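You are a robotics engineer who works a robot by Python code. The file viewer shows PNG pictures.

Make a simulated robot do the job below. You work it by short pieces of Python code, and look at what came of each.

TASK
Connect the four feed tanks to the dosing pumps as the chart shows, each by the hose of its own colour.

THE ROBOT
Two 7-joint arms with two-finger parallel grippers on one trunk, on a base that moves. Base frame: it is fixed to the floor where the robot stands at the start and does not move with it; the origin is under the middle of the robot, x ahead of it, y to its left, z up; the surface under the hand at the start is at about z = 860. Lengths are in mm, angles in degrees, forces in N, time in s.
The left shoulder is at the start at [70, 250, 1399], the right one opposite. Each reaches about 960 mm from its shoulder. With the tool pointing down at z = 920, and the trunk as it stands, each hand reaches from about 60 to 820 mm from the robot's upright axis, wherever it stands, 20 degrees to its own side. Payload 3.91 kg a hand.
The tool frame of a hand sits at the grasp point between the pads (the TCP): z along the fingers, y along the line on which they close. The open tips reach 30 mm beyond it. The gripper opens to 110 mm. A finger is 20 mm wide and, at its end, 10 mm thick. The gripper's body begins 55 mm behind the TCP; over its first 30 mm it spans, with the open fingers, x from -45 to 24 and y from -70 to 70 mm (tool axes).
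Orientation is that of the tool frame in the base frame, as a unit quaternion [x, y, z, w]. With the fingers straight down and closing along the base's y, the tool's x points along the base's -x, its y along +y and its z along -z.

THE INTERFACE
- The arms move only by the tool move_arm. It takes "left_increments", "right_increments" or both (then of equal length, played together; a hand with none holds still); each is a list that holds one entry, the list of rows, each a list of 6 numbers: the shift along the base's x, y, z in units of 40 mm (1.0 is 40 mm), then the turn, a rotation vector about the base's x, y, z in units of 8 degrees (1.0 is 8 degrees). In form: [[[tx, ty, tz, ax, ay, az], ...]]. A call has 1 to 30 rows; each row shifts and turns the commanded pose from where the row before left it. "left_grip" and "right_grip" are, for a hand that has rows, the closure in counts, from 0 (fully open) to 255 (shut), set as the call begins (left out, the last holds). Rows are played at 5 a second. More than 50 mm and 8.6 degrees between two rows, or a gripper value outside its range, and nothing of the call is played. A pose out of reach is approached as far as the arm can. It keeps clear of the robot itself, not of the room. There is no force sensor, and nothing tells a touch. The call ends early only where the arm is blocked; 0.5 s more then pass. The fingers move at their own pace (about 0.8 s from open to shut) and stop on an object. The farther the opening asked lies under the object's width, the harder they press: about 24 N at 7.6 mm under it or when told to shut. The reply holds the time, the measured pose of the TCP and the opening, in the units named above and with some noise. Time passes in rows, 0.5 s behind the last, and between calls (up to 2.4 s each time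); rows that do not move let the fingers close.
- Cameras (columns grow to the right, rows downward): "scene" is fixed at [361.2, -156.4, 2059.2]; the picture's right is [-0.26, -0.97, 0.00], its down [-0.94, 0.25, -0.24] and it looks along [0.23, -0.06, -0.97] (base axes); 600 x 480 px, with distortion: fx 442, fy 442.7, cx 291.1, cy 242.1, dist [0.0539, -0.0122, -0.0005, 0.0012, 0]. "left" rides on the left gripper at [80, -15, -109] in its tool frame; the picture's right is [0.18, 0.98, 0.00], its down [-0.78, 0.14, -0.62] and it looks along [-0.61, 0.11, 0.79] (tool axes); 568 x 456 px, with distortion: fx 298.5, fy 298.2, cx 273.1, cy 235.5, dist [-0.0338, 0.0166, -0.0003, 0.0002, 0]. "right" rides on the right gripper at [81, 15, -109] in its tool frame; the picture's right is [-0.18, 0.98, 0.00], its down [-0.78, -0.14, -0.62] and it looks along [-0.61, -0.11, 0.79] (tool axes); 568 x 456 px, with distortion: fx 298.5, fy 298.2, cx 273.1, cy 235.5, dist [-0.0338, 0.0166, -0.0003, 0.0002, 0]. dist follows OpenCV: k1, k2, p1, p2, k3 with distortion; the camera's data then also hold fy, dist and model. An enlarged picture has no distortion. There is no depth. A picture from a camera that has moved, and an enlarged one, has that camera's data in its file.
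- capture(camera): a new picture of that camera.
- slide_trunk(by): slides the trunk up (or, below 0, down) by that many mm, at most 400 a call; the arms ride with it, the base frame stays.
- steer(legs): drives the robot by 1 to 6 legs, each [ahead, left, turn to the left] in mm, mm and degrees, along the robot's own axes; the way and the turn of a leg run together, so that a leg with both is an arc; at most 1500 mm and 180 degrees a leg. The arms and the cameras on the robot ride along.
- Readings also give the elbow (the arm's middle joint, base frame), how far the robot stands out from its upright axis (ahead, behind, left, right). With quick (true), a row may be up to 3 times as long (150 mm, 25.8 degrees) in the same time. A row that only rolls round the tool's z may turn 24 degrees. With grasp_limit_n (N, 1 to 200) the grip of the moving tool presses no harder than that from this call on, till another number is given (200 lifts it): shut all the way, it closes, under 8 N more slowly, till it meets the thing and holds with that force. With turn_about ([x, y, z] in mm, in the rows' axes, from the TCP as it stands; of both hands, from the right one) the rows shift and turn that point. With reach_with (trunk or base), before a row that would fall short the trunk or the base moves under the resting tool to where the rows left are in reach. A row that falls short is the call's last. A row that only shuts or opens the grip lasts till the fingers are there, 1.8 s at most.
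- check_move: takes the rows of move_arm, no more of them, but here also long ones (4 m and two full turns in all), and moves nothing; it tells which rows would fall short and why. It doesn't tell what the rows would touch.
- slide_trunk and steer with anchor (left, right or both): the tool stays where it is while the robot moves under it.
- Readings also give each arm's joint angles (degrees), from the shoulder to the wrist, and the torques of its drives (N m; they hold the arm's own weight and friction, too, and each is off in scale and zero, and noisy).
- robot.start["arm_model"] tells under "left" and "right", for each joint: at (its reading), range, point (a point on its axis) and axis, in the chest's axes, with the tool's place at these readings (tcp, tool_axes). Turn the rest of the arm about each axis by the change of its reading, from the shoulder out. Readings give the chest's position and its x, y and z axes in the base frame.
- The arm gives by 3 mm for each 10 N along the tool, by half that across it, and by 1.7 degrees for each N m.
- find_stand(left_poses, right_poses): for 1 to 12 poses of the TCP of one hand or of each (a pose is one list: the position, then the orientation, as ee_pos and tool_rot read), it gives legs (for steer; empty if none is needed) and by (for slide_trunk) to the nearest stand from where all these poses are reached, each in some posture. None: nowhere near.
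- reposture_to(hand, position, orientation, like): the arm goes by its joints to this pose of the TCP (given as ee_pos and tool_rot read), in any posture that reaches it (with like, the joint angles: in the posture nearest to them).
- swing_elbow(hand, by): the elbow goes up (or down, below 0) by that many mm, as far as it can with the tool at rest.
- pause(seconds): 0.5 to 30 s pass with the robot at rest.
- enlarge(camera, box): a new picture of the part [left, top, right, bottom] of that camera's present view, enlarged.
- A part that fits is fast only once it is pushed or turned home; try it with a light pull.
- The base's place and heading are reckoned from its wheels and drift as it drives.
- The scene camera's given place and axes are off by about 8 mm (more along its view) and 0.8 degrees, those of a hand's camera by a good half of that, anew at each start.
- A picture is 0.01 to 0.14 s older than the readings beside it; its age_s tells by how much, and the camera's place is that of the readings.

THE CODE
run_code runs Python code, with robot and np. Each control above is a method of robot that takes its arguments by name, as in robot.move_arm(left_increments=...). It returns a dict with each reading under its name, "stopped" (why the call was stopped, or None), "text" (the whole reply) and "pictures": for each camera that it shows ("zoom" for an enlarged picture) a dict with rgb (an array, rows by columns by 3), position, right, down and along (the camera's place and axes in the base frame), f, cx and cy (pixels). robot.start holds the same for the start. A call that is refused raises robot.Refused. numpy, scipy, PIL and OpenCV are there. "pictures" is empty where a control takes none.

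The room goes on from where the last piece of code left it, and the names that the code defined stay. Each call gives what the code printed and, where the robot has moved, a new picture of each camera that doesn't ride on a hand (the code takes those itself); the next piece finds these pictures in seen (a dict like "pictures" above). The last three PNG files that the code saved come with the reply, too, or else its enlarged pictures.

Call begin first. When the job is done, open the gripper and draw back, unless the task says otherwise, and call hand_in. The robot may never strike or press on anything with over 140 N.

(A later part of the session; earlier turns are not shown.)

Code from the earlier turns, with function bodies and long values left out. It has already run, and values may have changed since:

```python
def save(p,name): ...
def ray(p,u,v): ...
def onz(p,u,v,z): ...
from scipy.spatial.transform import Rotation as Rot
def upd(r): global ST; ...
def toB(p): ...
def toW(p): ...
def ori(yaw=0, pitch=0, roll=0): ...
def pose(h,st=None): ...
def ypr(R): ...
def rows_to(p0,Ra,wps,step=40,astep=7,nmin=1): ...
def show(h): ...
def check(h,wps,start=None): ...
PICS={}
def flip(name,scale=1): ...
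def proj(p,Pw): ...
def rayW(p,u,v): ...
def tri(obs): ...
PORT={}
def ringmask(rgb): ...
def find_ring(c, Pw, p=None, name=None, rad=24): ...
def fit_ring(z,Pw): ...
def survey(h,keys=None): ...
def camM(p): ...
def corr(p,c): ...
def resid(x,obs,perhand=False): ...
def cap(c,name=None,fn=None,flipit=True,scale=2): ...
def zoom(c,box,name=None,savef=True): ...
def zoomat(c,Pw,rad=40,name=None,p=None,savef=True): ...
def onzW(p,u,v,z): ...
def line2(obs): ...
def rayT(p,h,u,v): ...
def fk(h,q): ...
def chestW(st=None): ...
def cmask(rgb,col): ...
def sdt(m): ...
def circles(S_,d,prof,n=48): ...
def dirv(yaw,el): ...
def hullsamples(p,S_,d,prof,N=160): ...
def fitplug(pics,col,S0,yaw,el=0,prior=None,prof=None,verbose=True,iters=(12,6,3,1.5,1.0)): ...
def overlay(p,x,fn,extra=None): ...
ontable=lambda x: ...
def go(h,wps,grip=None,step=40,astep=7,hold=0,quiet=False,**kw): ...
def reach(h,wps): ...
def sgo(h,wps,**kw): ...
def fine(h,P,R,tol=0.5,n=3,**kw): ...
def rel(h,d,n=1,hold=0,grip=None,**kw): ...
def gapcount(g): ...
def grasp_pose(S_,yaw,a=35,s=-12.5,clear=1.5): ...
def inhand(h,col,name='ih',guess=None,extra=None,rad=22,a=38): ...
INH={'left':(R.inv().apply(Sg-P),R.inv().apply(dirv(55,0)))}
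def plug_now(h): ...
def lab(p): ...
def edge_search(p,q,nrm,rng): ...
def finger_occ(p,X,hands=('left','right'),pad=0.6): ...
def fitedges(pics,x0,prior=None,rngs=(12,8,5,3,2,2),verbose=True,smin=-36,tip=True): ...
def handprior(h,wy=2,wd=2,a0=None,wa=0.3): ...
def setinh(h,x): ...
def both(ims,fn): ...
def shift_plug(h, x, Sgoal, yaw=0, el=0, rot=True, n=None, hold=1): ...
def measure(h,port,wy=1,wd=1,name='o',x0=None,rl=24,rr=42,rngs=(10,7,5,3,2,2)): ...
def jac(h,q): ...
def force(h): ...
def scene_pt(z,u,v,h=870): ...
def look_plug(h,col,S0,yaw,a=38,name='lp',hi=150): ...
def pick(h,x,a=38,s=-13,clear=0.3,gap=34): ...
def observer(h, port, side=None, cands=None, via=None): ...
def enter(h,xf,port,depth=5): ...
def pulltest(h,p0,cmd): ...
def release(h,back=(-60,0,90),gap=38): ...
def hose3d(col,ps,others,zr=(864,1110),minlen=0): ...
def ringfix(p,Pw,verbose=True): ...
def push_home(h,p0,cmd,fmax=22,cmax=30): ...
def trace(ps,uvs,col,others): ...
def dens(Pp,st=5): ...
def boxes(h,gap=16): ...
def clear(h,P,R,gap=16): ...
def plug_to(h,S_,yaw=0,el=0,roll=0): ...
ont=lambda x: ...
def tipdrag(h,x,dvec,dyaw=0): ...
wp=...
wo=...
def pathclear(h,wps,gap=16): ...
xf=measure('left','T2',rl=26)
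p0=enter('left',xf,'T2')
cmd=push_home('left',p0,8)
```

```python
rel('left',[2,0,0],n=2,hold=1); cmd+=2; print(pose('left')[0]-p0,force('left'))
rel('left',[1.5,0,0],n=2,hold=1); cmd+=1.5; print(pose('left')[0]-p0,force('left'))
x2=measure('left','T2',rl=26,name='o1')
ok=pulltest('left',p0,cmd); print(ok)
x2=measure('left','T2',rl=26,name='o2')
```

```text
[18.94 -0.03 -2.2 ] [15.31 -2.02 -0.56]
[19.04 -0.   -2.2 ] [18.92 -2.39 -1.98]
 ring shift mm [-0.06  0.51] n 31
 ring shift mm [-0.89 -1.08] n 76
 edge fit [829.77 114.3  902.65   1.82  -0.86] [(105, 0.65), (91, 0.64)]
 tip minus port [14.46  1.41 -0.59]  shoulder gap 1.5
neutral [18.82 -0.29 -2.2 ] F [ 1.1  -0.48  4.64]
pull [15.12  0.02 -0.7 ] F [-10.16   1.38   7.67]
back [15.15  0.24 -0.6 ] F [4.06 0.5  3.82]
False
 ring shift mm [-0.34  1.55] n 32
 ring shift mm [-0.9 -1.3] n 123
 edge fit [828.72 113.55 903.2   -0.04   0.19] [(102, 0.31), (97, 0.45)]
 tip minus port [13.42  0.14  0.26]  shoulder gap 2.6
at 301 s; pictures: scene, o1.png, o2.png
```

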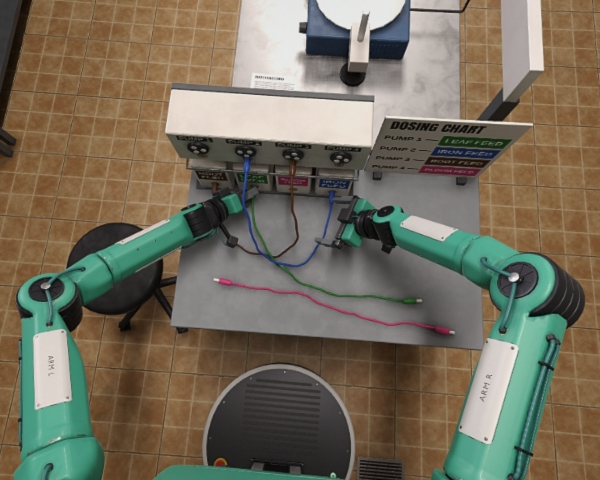

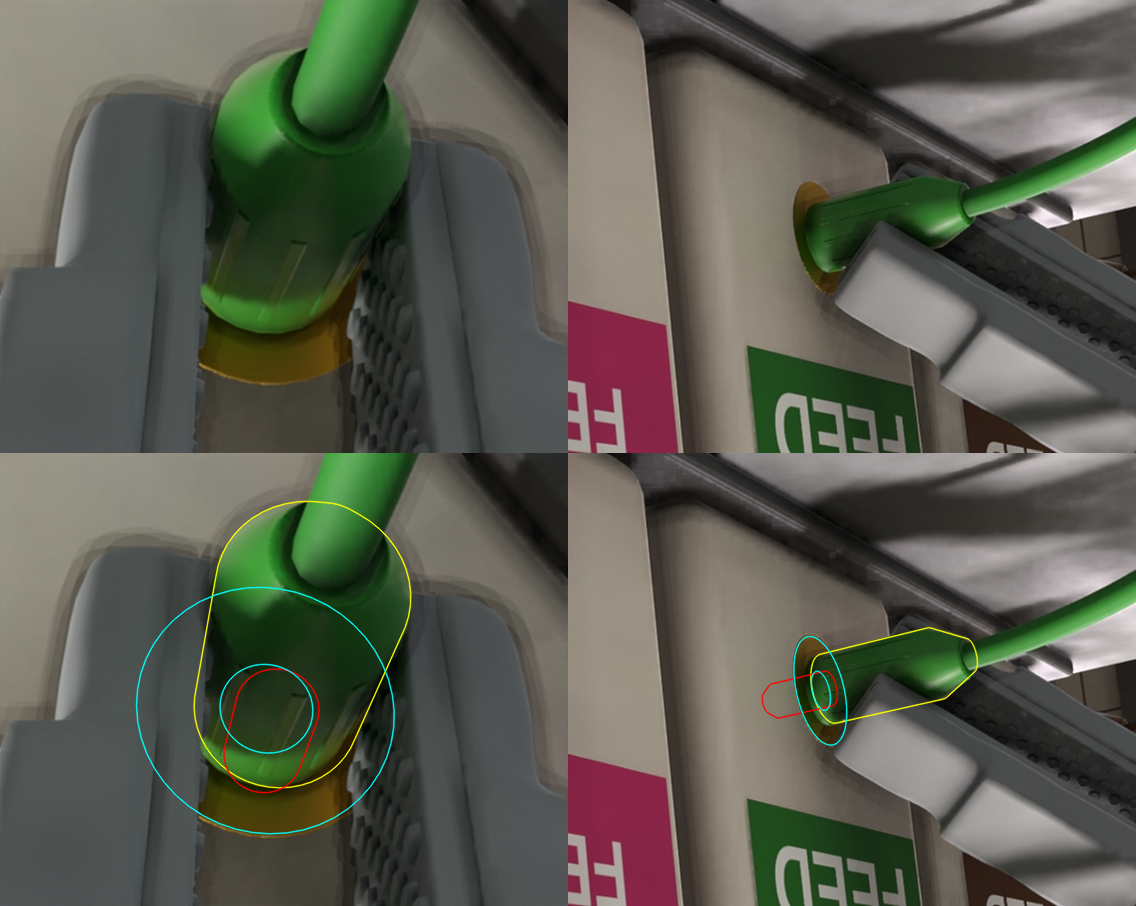

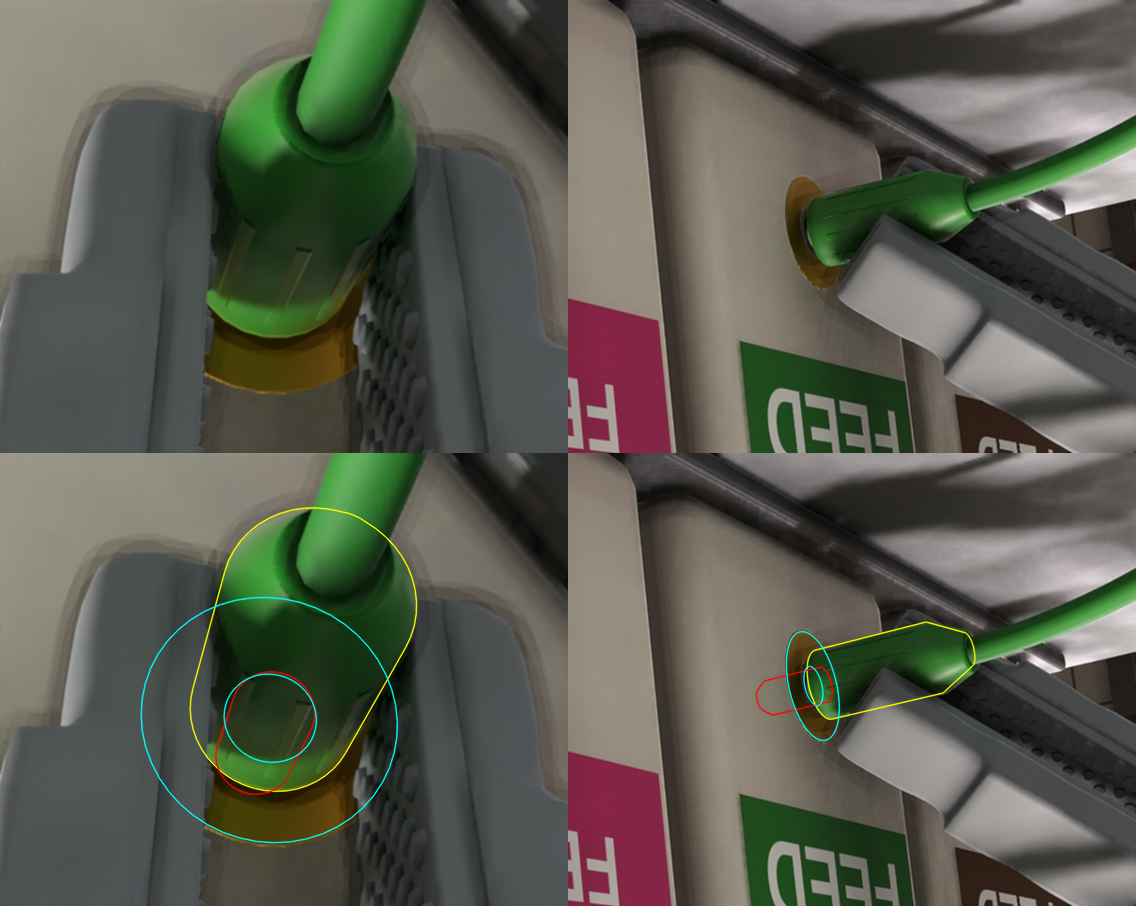

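```python
cmd=20.0
for i in range(4):
    rel('left',[2,0,0],n=2,hold=1); cmd+=2; print(cmd,pose('left')[0]-p0,force('left'))
x2=measure('left','T2',rl=26,name='o1')
```

```text
22.0 [15.18  0.47 -0.7 ] [ 9.14 -0.61 -0.43]
24.0 [16.1  -0.38 -0.9 ] [14.49 -2.11 -1.63]
26.0 [18.88 -0.16 -0.3 ] [12.35 -0.97  1.95]
28.0 [18.98 -0.13 -0.3 ] [16.83 -0.98  0.56]
 ring shift mm [ 1.06 -0.05] n 32
 ring shift mm [-0.9  -1.18] n 83
 edge fit [830.54 113.59 903.26  -0.42   0.34] [(112, 0.39), (97, 0.68)]
 tip minus port [15.24  0.08  0.35]  shoulder gap 0.8
at 304 s; pictures: scene, o1.png
```

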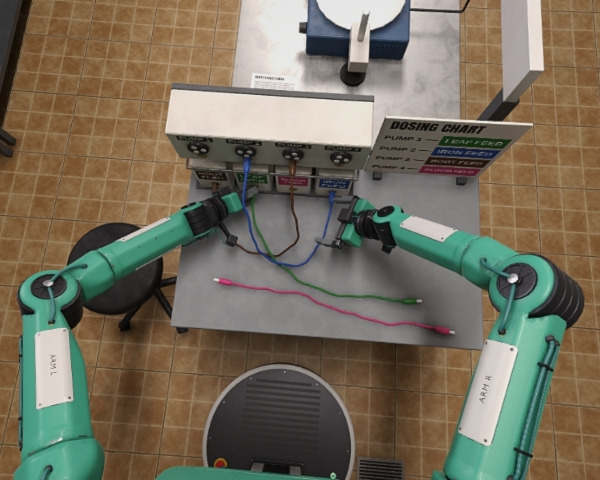

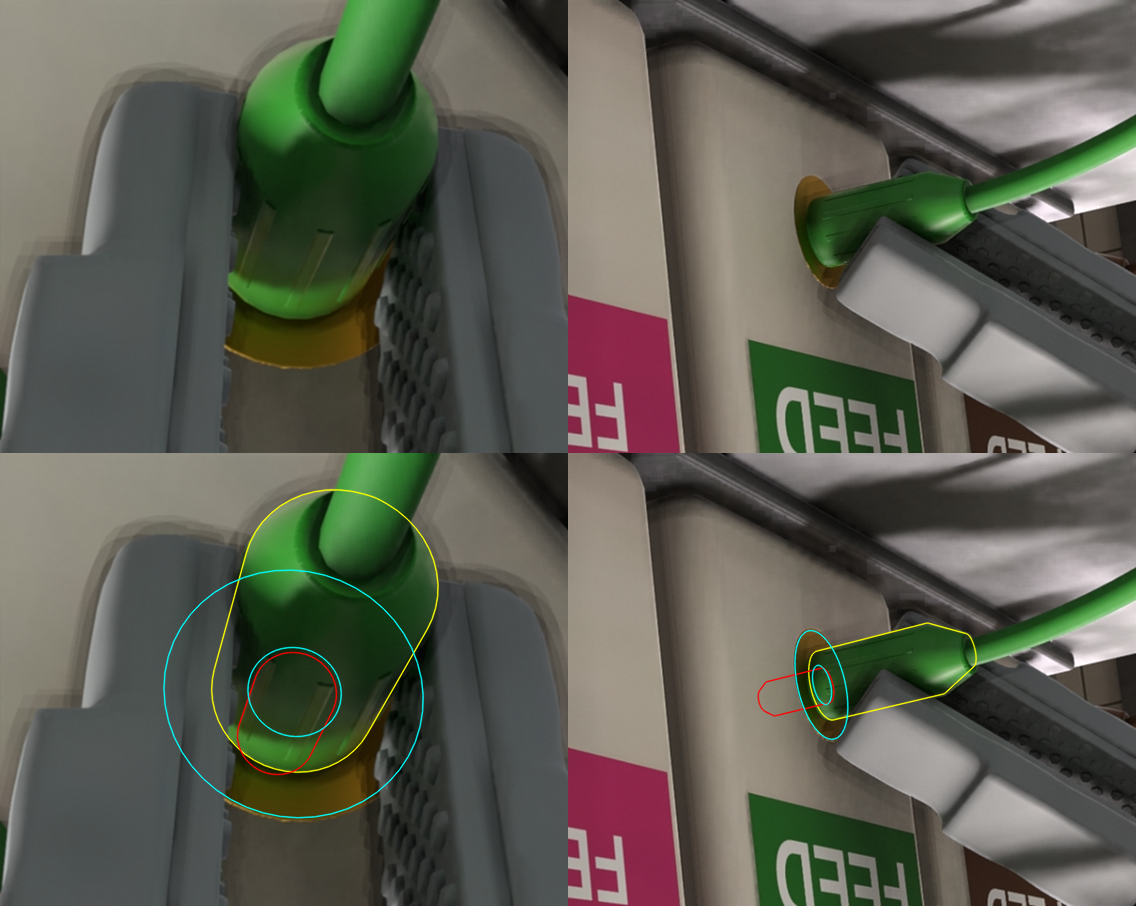

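```python
def pulltest(h,p0,cmd,pull=2.0):
    d0=(pose(h)[0]-p0)[0]; over=cmd-d0
    rel(h,[-over,0,0],n=2,hold=1); print('neutral',pose(h)[0]-p0,'F',force(h))
    rel(h,[-pull,0,0],n=2,hold=2); d1=(pose(h)[0]-p0)[0]; print('pull',pose(h)[0]-p0,'F',force(h))
    rel(h,[pull+over,0,0],n=4,hold=1); print('push',pose(h)[0]-p0,'F',force(h))
    rel(h,[-over+1.5,0,0],n=2,hold=1); print('rest',pose(h)[0]-p0,'F',force(h))
    return d0-d1<0.8
ok=pulltest('left',p0,cmd); print(ok)
if ok:
    rel('left',[-1.5,0,0],grip=gapcount(32),hold=2)
    P_,R_=pose('left')
    wr=[(P_+[-10,18,18],R_),(P_+[-25,60,65],R_),(P_+[-60,150,120],R_)]
    pathclear('left',wr,32); sgo('left',wr,step=15)
    z=zoomat('right',PORT['T2']-[15,0,0],40,'z8')
```

```text
neutral [18.76 -0.42 -0.5 ] F [-1.05  0.26  2.61]
pull [18.66 -0.45 -0.5 ] F [-4.23  1.26  3.17]
push [18.98 -0.13 -0.2 ] F [21.5  -2.69 -0.95]
rest [18.76 -0.42 -0.4 ] F [ 4.19 -0.95  2.48]
True
{'blue': (17, 'cam', 0.1), 'brown': (21, 'body', 0.1), 'table': (40, 'body', 0.1), 'face': (29, 'body', 0.1)}
left W [ 738.5  280.2 1040.4] ypr [ -0.   38.3 -44.8] gap 31.6 q [86.2, 54.1, -122.8, 91.4, -130.9, -2.6, -86.1] elbow [ 372.  561. 1367.] t 312.3
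at 312 s; pictures: scene, z8.png
```

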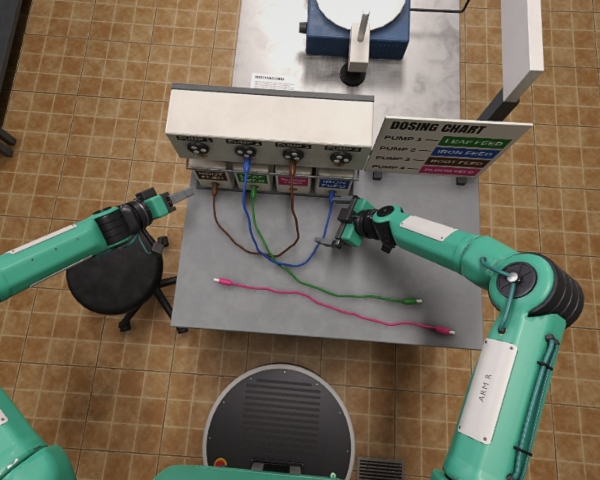

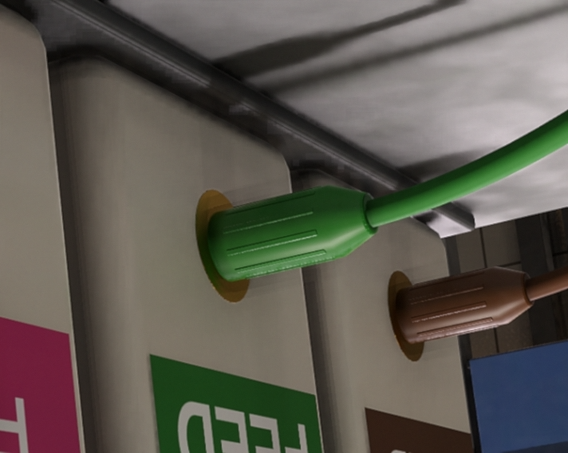

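```python
def seat(h,port,name=None):
    Pw=PORT[port]; z=zoomat(h,Pw-[15,0,0],35,savef=False); z=ringfix(z,Pw,verbose=False)
    pr=lambda x:[(x[1]-Pw[1])*20,(x[2]-Pw[2])*3,x[3]*3,x[4]*1]
    x=fitedges([z],np.r_[Pw-[1.2,0,0],0,0],pr,rngs=(8,5,3,2,2),tip=False)
    print(port,'gap %.2f'%(Pw[0]-x[0])); return overlay(z,x,None,[Pw])
both([seat('right','T1'),seat('right','T2')],'o.png')
sgo('left',([640,400,1100],ori(-15,35,-15)))
sgo('right',[([660,-250,1040],ori(35,35)),([560,-330,1060],ori(-30,10))])
z=zoom('scene',[160,140,490,360],'s6')
```

```text
edge fit [830.68 223.29 902.57  -0.09  -1.36] [(129, 0.69)]
T1 gap 0.62
 edge fit [829.8  113.39 903.26  -0.07  -0.62] [(129, 0.95)]
T2 gap 1.50
left hand would fall short: row 2, 3 (row 2: joint 3, 5 at its end (1 is at the shoulder); short by 33.0 mm and 7.0 degrees; another posture of the arm reaches the last pose; with reach_with the robot looks for a place from which the rows are in reach)
Traceback (most recent call last):
  File "code70", line 8, in <module>
    sgo('left',([640,400,1100],ori(-15,35,-15)))
    ~~~^^^^^^^^^^^^^^^^^^^^^^^^^^^^^^^^^^^^^^^^^
  File "code18", line 25, in sgo
    assert reach(h,wps),'not in reach'
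           ~~~~~^^^^^^^
AssertionError: not in reach
at 312 s; pictures: scene, o.png
```

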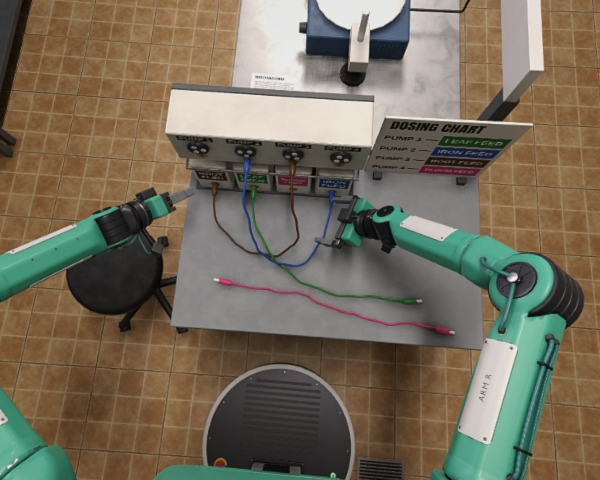

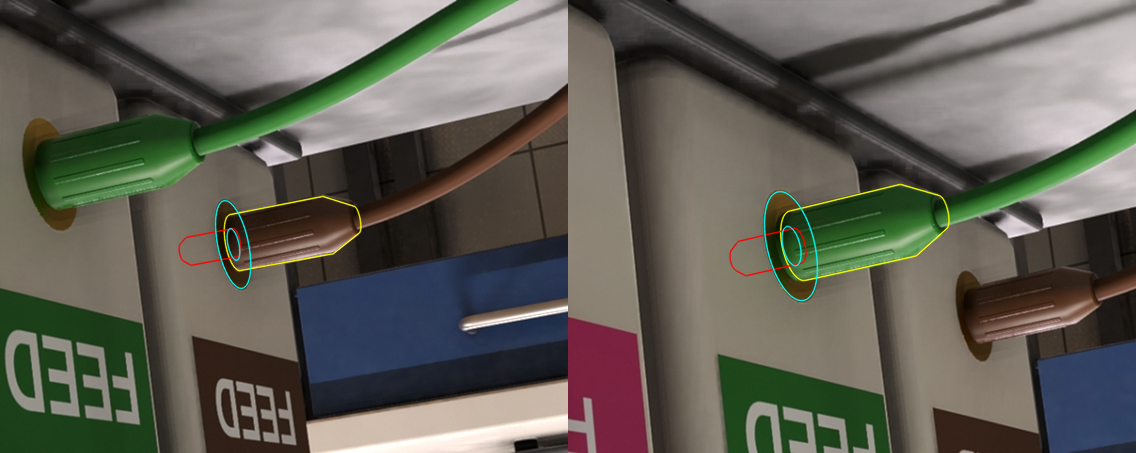

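```python
P_,R_=pose('left')
for wp_ in [[([660,330,1080],ori(15,35,-20)),([620,380,1110],ori(0,30,0))],[([680,300,1070],ori(5,45,-20)),([620,380,1110],ori(0,35,0))],[([660,340,1080],R_)]]:
    print('L',reach('left',wp_))
for wp_ in [[([660,-250,1040],ori(35,35)),([560,-330,1060],ori(-30,10))],[([690,-200,1030],ori(45,48)),([620,-280,1060],ori(0,35)),([560,-330,1060],ori(-30,10))]]:
    print('R',reach('right',wp_))
show('left');show('right')
```

```text
L True
L True
L True
R True
R True
left W [ 738.5  280.2 1040.4] ypr [ -0.   38.3 -44.8] gap 31.6 q [86.2, 54.1, -122.8, 91.4, -130.9, -2.6, -86.1] elbow [ 372.  561. 1367.] t 312.3
right W [ 723.5 -110.5  977.1] ypr [69.9 42.1 -0.4] gap 109.5 q [94.6, 20.2, -146.7, 79.0, -152.0, -16.0, -115.5] elbow [ 496. -382. 1408.] t 312.3
at 312 s; pictures: scene
```

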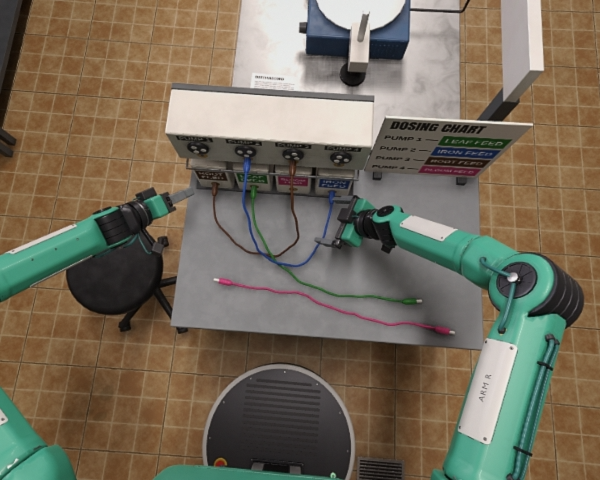

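```python
sgo('left',[([680,300,1070],ori(5,45,-20)),([620,380,1110],ori(0,35,0))],step=25,astep=4)
sgo('right',[([690,-200,1030],ori(45,48)),([620,-280,1060],ori(0,35)),([600,-440,1100],ori(-30,10))],step=25,astep=5)
z=zoom('scene',[160,140,490,360],'s6')
```

```text
left W [ 620.7  383.8 1107.8] ypr [-0.2 35.2  0.2] gap 31.6 q [86.7, 74.1, -107.5, 119.1, -134.0, 51.8, -117.0] elbow [ 252.  624. 1383.] t 315.4
right W [ 601.5 -441.1 1096.7] ypr [-30.1   9.8   0.1] gap 109.5 q [85.8, 69.8, -101.9, 105.9, -105.5, 71.3, -110.7] elbow [ 272. -620. 1384.] t 320.7
at 321 s; pictures: scene, s6.png
```

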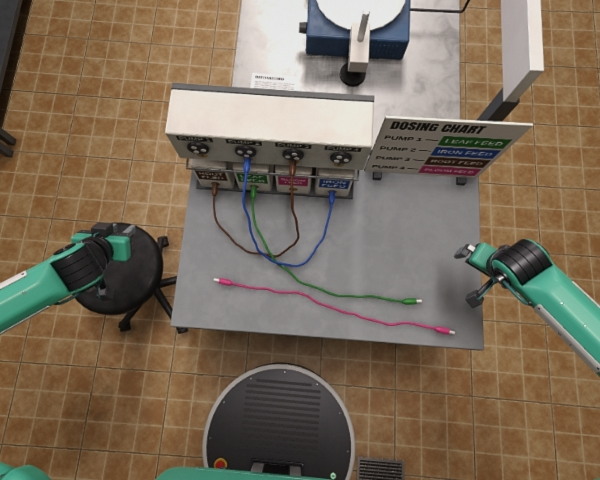

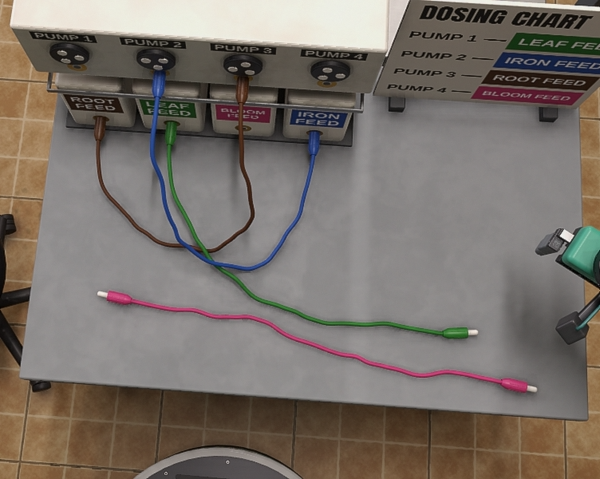

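```python
s6=PICS['s6']
sgo('left',([560,500,1150],ori(0,35,0)))
a_=scene_pt(s6,467,333)+[3,-7,0]; b_=scene_pt(s6,444,333)+[3,-7,0]; yw=np.degrees(np.arctan2((a_-b_)[1],(a_-b_)[0])); print(a_,yw)
xg=look_plug('right','green',a_,yw)
h='right'; INH[h]=(np.array([-9.,0,39]),np.array([-0.788,0,0.616]))
def greenpath(rl=0):
    return [plug_to(h,[520,-335,915],-88),plug_to(h,[470,-280,970],-95),plug_to(h,[430,-150,1060],-95),plug_to(h,[450,0,1150],-75),plug_to(h,[570,130,1190],-42),plug_to(h,[700,210,1150],-14,roll=rl/2),plug_to(h,[778,223.3,1088.4],0,roll=rl)]
for rl in (0,20):
    print(rl,reach(h,greenpath(rl)+[plug_to(h,[840,223.3,1088.4],0,roll=rl)]))
```

```text
left W [ 561.5  499.  1153.8] ypr [-0.2 35.2  0.2] gap 31.6 q [89.3, 93.6, -103.0, 120.2, -118.2, 48.1, -142.4] elbow [ 118.  648. 1391.] t 323.0
[ 549.45 -348.22  870.  ] -85.77418497662094
right W [ 548.9 -334.5 1020. ] ypr [-85.9   4.9   0.3] gap 42.2 q [78.2, 59.7, -104.6, 111.1, -109.0, 72.9, -38.5] elbow [ 328. -586. 1343.] t 325.5
fit green [ 548.92 -351.87  870.36  -83.65   -0.12] inl 0.86 med 0.88
 edge fit [ 548.93 -351.95  870.32  -83.47    0.04] [(129, 0.54), (45, 0.14)]
right W [ 544.9 -321.5  952.7] ypr [-83.7  37.9   0.2] gap 42.2 q [74.5, 40.4, -116.3, 104.4, -128.0, 94.5, -19.8] elbow [ 420. -500. 1303.] t 327.2
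 edge fit [ 548.93 -353.85  866.25  -84.01    1.56] [(129, 1.41), (46, 0.21), (127, 1.81), (27, 2.38)]
right hand would fall short: row 13 (row 13: joint 2 at its end (1 is at the shoulder); short by 5.0 mm and 0.0 degrees; the last pose is in reach with the trunk moved by -50.0 mm; with reach_with the robot looks for a place from which the rows are in reach)
0 False
20 True
at 327 s; pictures: scene, lp.png
```

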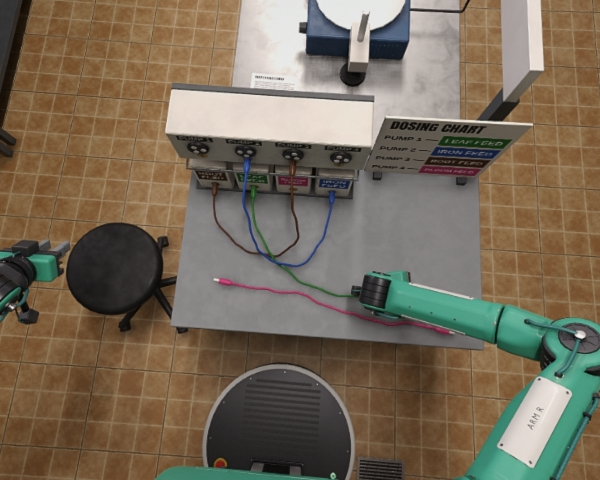

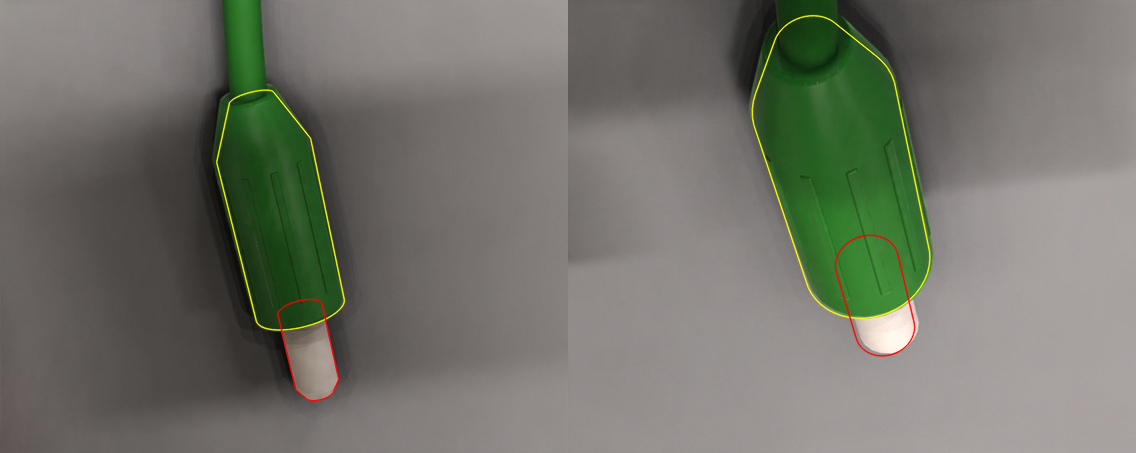

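```python
xg[2]=867.0; xg[1]=-353.4
pick(h,xg,s=-14.5,gap=32,clear=-1.3)
xn=plug_now(h); z=zoomat(h,xn[:3]-10*dirv(*xn[3:]),24,savef=False); both([z['rgb'],overlay(z,xn,None)],'o.png')
wp=greenpath()
sgo(h,wp[:3],step=20,astep=4,hold=1)
```

```text
right W [ 546.5 -321.8  894.7] ypr [-83.9  37.8   0. ] gap 32.4 q [69.4, 37.4, -117.4, 97.3, -130.7, 89.6, -19.6] elbow [ 420. -485. 1270.] t 329.3
right W [ 544.6 -319.9  890.7] ypr [-84.   38.3   0.5] gap 32.4 q [68.8, 36.7, -117.4, 96.5, -131.0, 89.9, -18.7] elbow [ 421. -480. 1268.] t 330.3
right W [ 546.1 -318.4  892.5] ypr [-84.2  38.4   0.1] gap 14.8 q [68.8, 36.6, -117.4, 96.4, -130.9, 90.0, -18.8] elbow [ 421. -476. 1269.] t 332.1
 in hand S [-11.71  -0.78  41.82] d [-0.78  0.    0.62] a 38.4
right W [ 433.8 -117.3 1083.8] ypr [-94.9  38.5   0. ] gap 14.8 q [91.7, 13.1, -118.0, 117.0, -89.2, 101.1, 19.0] elbow [ 513. -329. 1392.] t 336.2
at 336 s; pictures: scene, o.png
```

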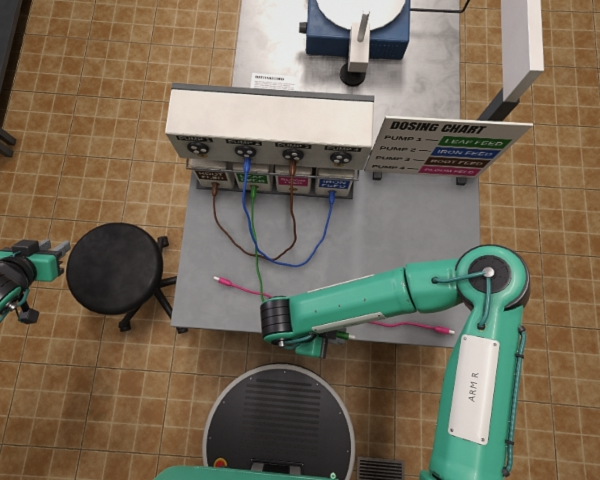

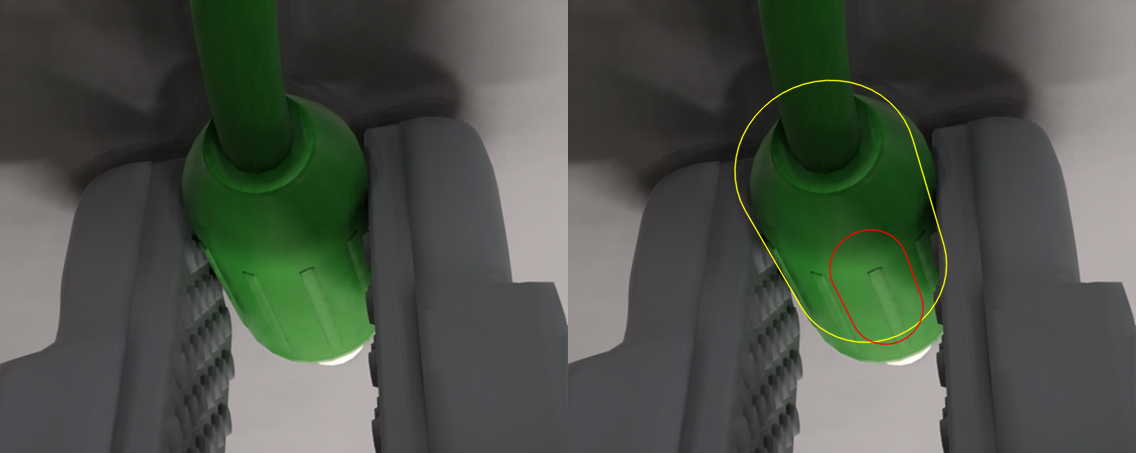

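```python
INH[h]=(np.array([-12.3,0.5,40.3]),INH[h][1])
sgo(h,plug_to(h,[440,-130,1120],-85),step=20,astep=4)
r=upd(robot.steer(legs=[[0,100,0]])); print(r['robot x, y, heading']); show('right'); show('left')
z=zoom('scene',[130,140,460,380],'s7')
```

```text
right W [ 434.1  -96.3 1143.6] ypr [-85.4  38.2  -0.1] gap 14.8 q [102.5, 7.8, -118.5, 120.0, -83.4, 98.0, 12.8] elbow [ 509. -291. 1477.] t 337.6
[84.2, 76.0, -19.4]
right W [ 435.5    5.8 1145. ] ypr [-85.5  38.4  -0. ] gap 14.8 q [102.5, 7.9, -118.5, 120.2, -83.4, 98.0, 12.9] elbow [ 509. -189. 1474.] t 339.4
left W [ 563.4  601.3 1152.7] ypr [-0.3 35.  -0.3] gap 31.6 q [93.6, 93.5, -108.0, 120.2, -118.9, 47.7, -141.8] elbow [ 122.  751. 1394.] t 339.4
at 340 s; pictures: scene, s7.png
```

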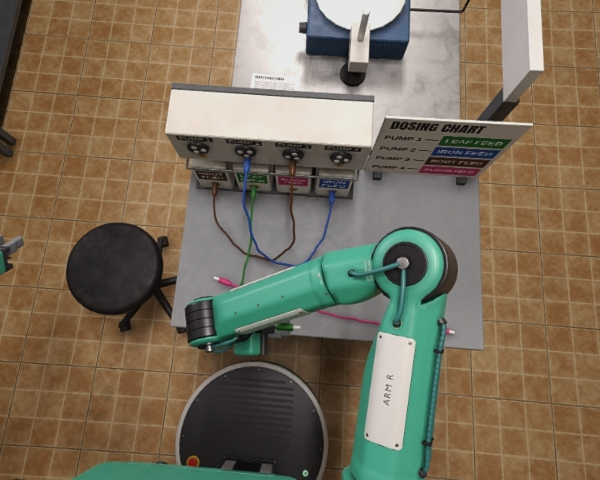

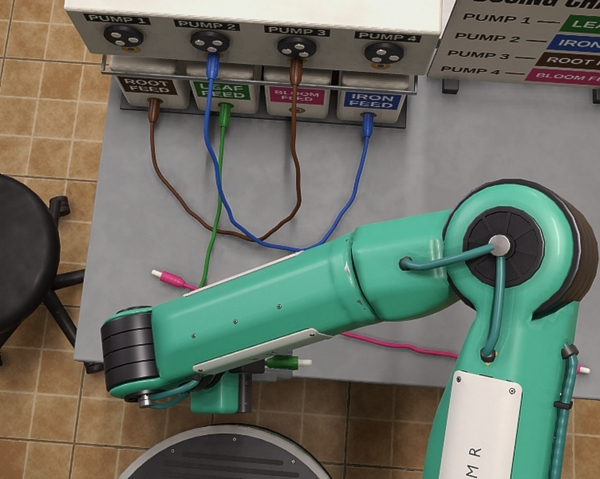

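```python
wp=[plug_to(h,[490,110,1180],-68),plug_to(h,[590,200,1185],-40),plug_to(h,[700,235,1150],-14),plug_to(h,[778,223.3,1088.4],0)]
print(reach(h,wp+[plug_to(h,[842,223.3,1088.4],0)]))
sgo(h,wp,step=20,astep=4,hold=1)
wo=observer('left','P1',via=[([620,480,1150],ori(-15,45))],cands=[(60,50,210),(55,52,210),(50,52,210),(45,52,210),(40,52,220),(35,52,220)])
```

```text
True
right W [ 744.7  222.9 1113. ] ypr [ 0.  38.5  0.2] gap 14.8 q [97.1, -7.1, -122.2, 73.9, -117.2, 57.7, -82.2] elbow [ 514.  -87. 1438.] t 346.2
observer 60 50 [ 699.  397. 1136.]
at 346 s; pictures: scene
```

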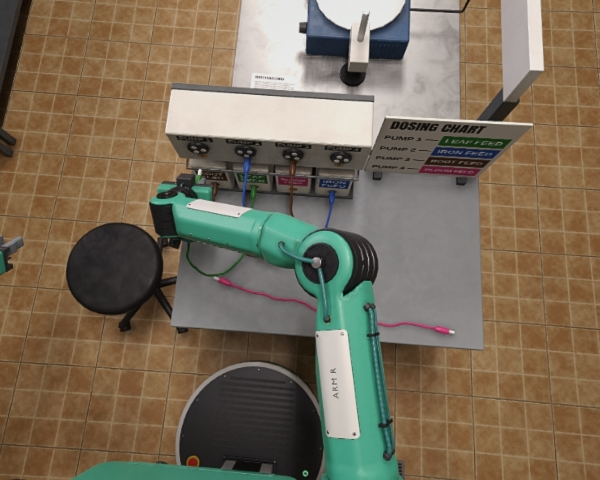

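```python
wo=observer('left','P1',via=[([620,480,1150],ori(-15,45))],cands=[(52,52,220),(45,52,210)])
sgo('left',wo,grip=0,hold=2)
cap('left','l12')
xf=measure('right','P1',rl=26); setinh('right',xf)
```

```text
observer 52 52 [ 669.  387. 1127.]
left W [ 669.7  385.7 1126.6] ypr [-52.2  51.9  -0.1] gap 109.7 q [108.4, 54.7, -147.7, 102.9, -144.5, -9.1, -129.6] elbow [ 364.  669. 1502.] t 353.0
 ring shift mm [ 0.53 -0.38] n 43
 ring shift mm [-0.97 -0.24] n 160
 edge fit [ 777.49  223.58 1090.08   -1.02    1.46] [(97, 0.49), (8, 0.21), (64, 1.15), (35, 0.6)]
 tip minus port [-37.82  -0.01   2.09]  shoulder gap 53.8
 in hand S [-11.53   1.02  38.44] d [-0.8  -0.01  0.6 ] a 36.7
at 353 s; pictures: scene, l12.png, o.png
```

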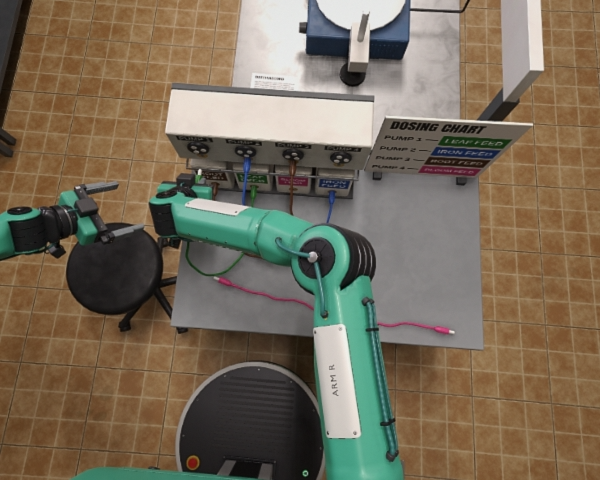

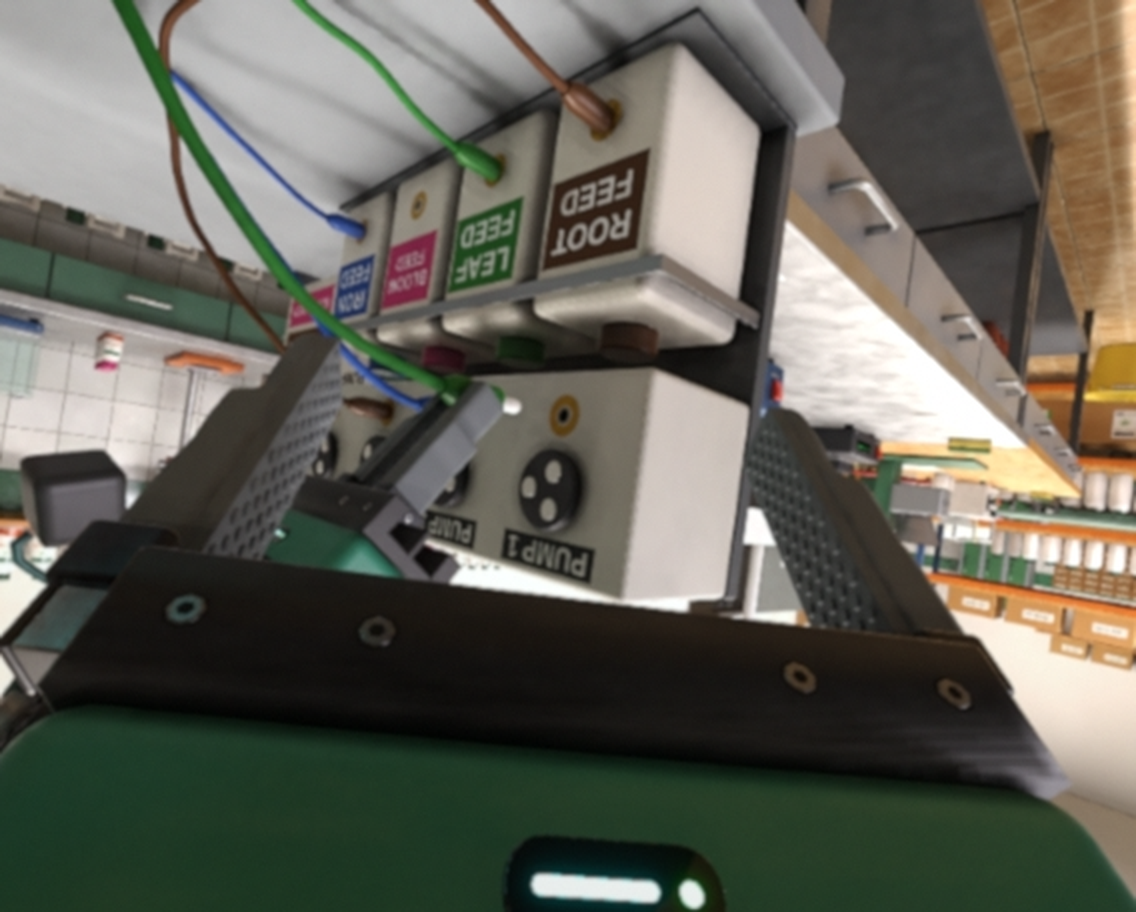

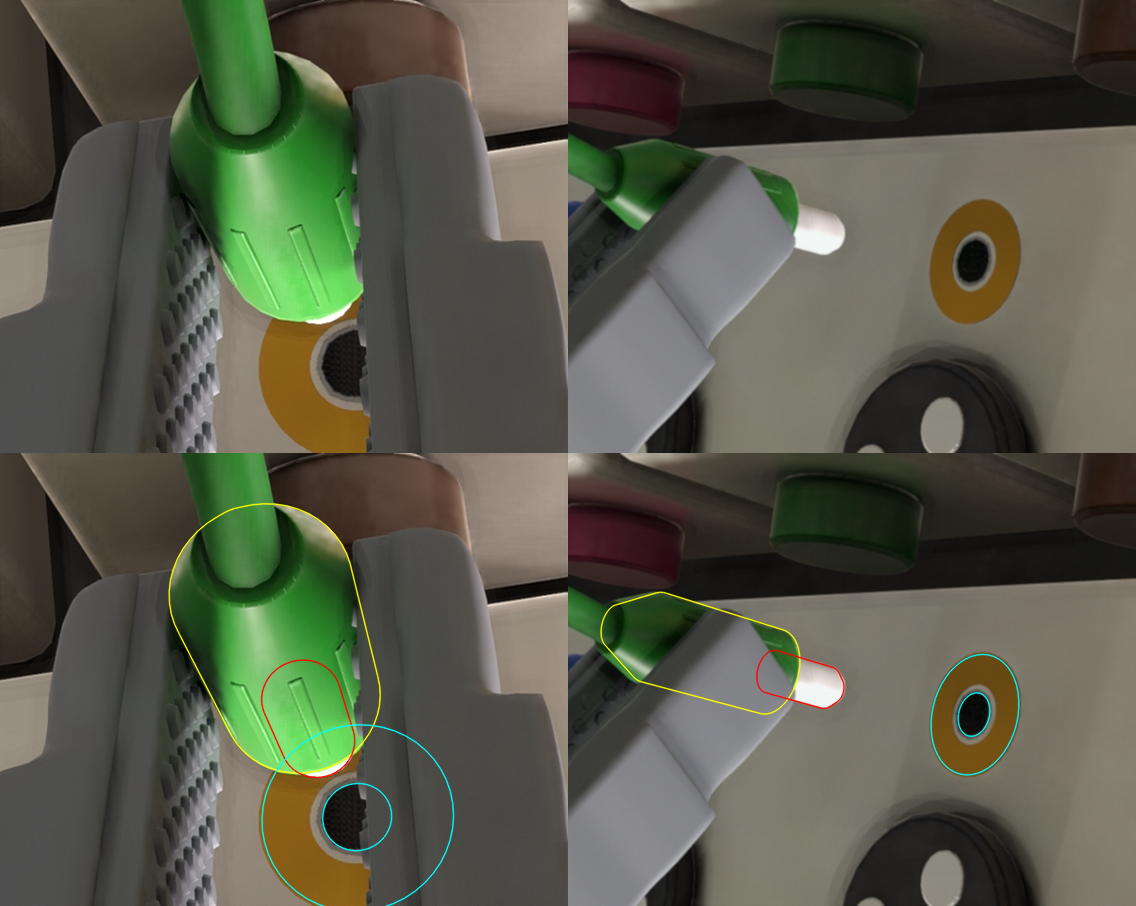

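```python
xc=xf.copy(); xc[3]*=0.6; xc[4]*=0.7
shift_plug('right',xc,PORT['P1']-[23,0,0],rot=True)
xf=measure('right','P1',rl=26); setinh('right',xf)
```

```text
right W [ 776.6  222.9 1111.8] ypr [ 0.5 37.3  0. ] gap 14.8 q [90.9, -8.8, -122.4, 63.8, -117.1, 54.0, -88.9] elbow [ 513.  -76. 1439.] t 356.3
 ring shift mm [0.43 0.94] n 43
 ring shift mm [-0.79  0.07] n 141
 edge fit [ 808.53  223.83 1088.87   -0.05    0.25] [(98, 0.47), (10, 0.46), (60, 0.86), (31, 1.39)]
 tip minus port [-6.77  0.51  0.54]  shoulder gap 22.8
 in hand S [-11.45   0.61  37.58] d [-0.8  -0.01  0.6 ] a 37.1
at 356 s; pictures: scene, o.png
```

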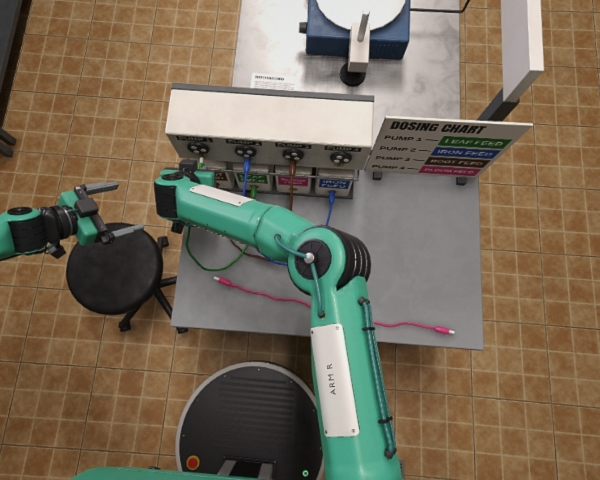

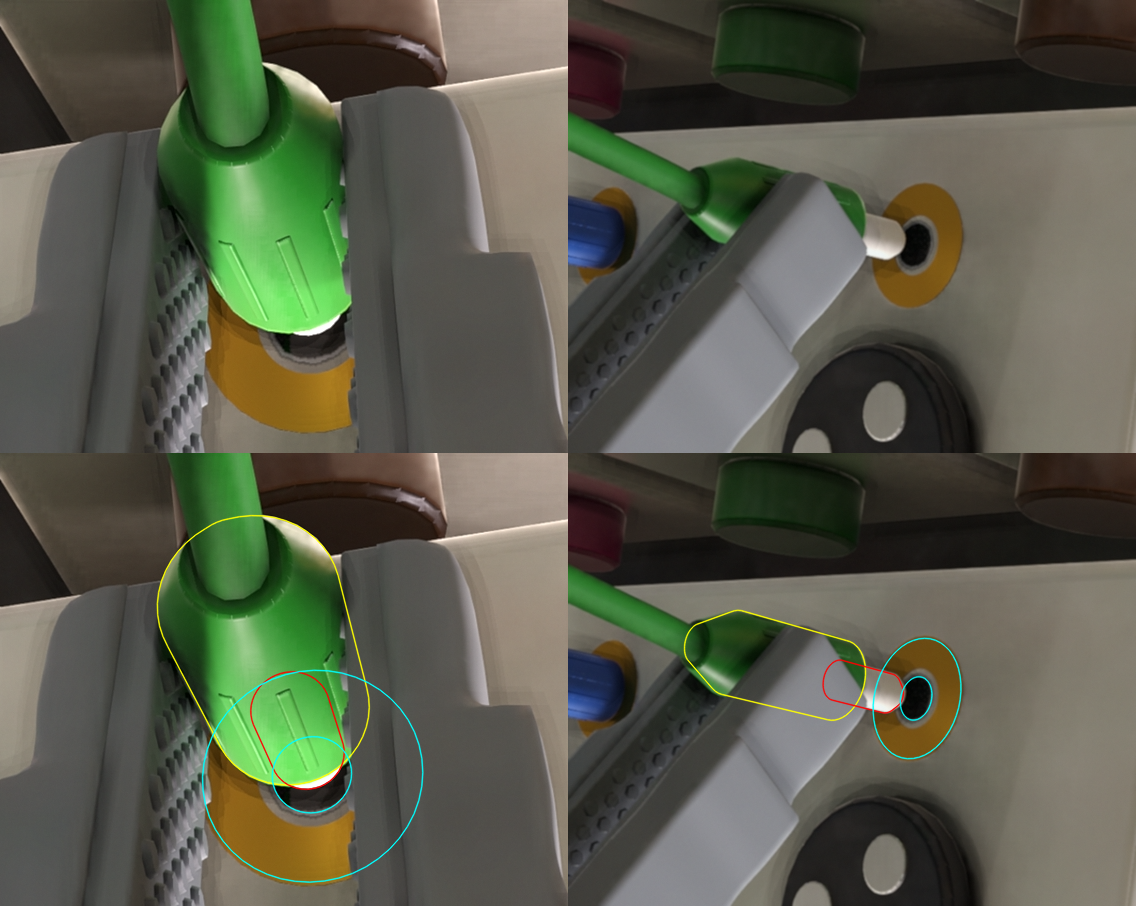

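```python
def push_home(h,p0,cmd,fmax=24,cmax=32):
    last=None
    while cmd<cmax:
        st=4 if cmd<13 else 2
        rel(h,[st,0,0],n=2,hold=1); cmd+=st; d=pose(h)[0]-p0; F=force(h); print('cmd',cmd,d,'F',F)
        if F[0]>fmax or (d[0]>17 and last is not None and d[0]-last<0.45) or (d[0]<9 and cmd-d[0]>5.5): break
        last=d[0]
    return cmd
p0=enter('right',xf,'P1')
assert force('right')[0]<8
cmd=push_home('right',p0,8)
x2=measure('right','P1',rl=26)
```

```text
[ 782.08  223.07 1110.7 ]
[ 5.29 -0.93  1.  ] F [ 3.12 -0.12 -0.9 ]
cmd 12 [ 9.47 -1.08  0.8 ] F [ 2.32 -0.86  0.26]
cmd 16 [10.19 -0.41  1.4 ] F [ 7.35  0.44 -0.93]
cmd 18 [12.09 -0.7   1.6 ] F [10.48  1.87 -0.76]
cmd 20 [13.76 -0.02  0.6 ] F [12.69  2.91 -1.23]
cmd 22 [16.38 -0.28  1.1 ] F [8.75 2.27 0.06]
cmd 24 [18.59  0.06  0.5 ] F [10.86  2.33 -1.62]
cmd 26 [18.82  0.03  0.5 ] F [12.01  2.17 -0.26]
 ring shift mm [-0.25  1.73] n 23
 ring shift mm [-2.49 -0.4 ] n 64
 edge fit [ 830.19  224.25 1088.41    2.32    0.82] [(94, 0.87), (59, 0.51)]
 tip minus port [14.88  1.6   0.24]  shoulder gap 1.1
at 364 s; pictures: scene, o.png
```

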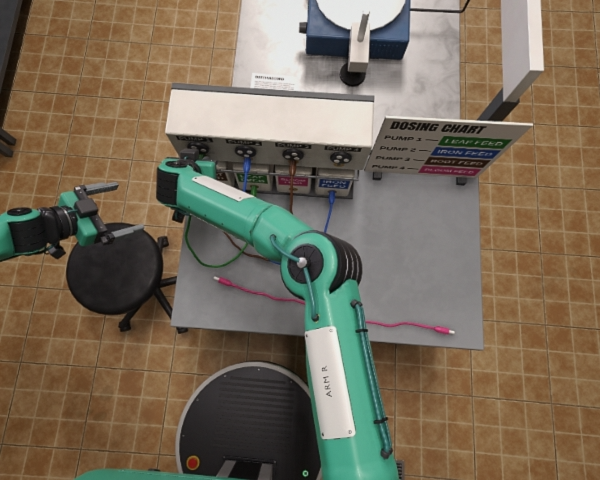

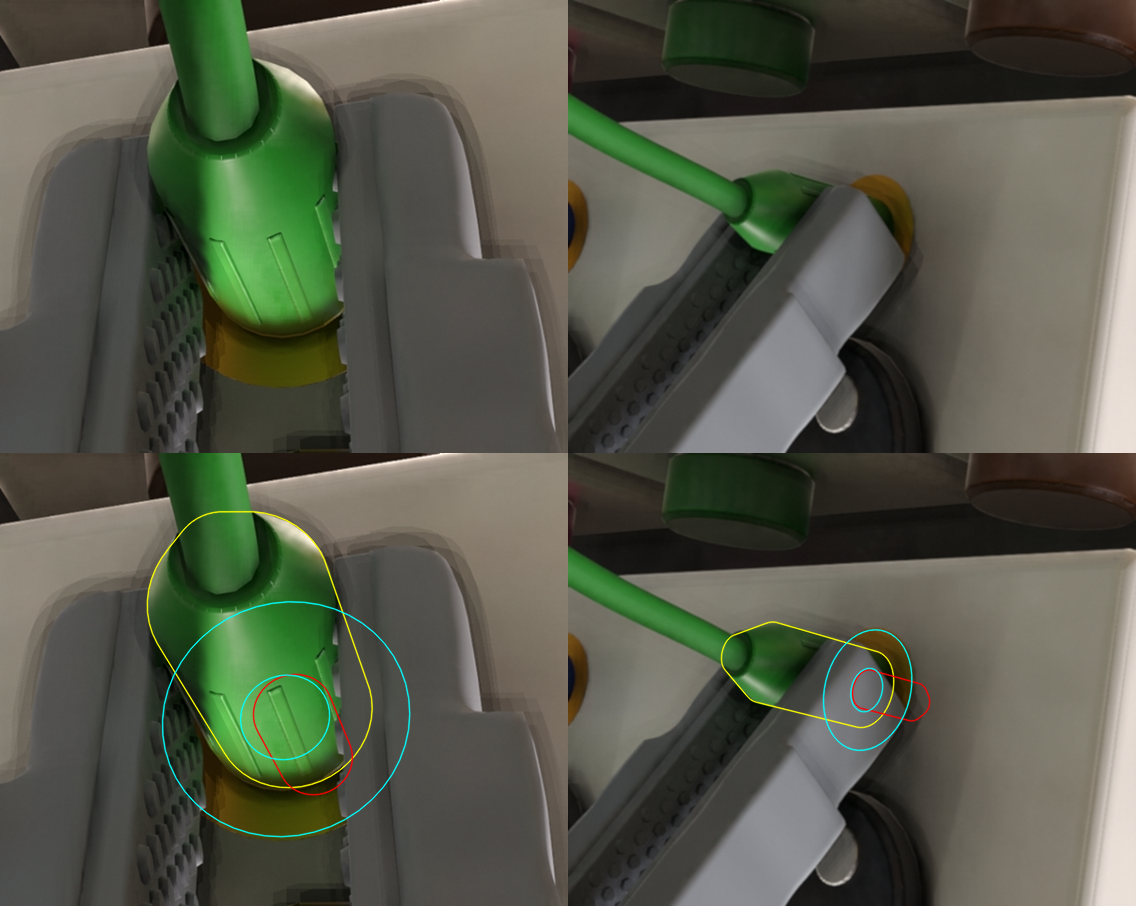

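```python
for i in range(2):
    rel('right',[1.5,0,0],n=2,hold=1); cmd+=1.5; print(pose('right')[0]-p0,force('right'))
ok=pulltest('right',p0,cmd); print(ok)
if ok:
    release('right',back=(-70,0,90))
    both([seat('left','P1'),seat('left','P2')],'o.png')
    both([seat('left','T1'),seat('left','T2')],'o2.png')
```

```text
[19.01  0.09  0.6 ] [14.83  3.49 -0.44]
[18.28  0.37  0.9 ] [17.44  4.04 -0.8 ]
neutral [17.99  0.27  0.4 ] F [-3.16  0.14  0.71]
pull [18.34  0.5  -0.3 ] F [-7.25  0.22  0.76]
push [18.78  0.44  1.8 ] F [13.95  3.59  0.56]
rest [18.5   0.34  1.4 ] F [-0.54  1.05  0.5 ]
True
right W [ 727.5  221.2 1201. ] ypr [-0.  37.  -0.2] gap 38.5 q [101.1, -4.7, -117.9, 79.1, -113.9, 61.9, -84.2] elbow [ 506. -104. 1509.] t 372.6
 edge fit [ 830.08  223.31 1088.32    0.2     0.18] [(128, 0.63)]
P1 gap 1.22
 edge fit [ 830.68  113.41 1088.36    0.33   -0.19] [(128, 0.87)]
P2 gap 0.62
 edge fit [830.37 223.31 903.11  -0.03   0.47] [(105, 0.66)]
T1 gap 0.93
 edge fit [830.29 113.41 903.08   0.17   0.27] [(120, 1.01)]
T2 gap 1.01
at 373 s; pictures: scene, o.png, o2.png
```

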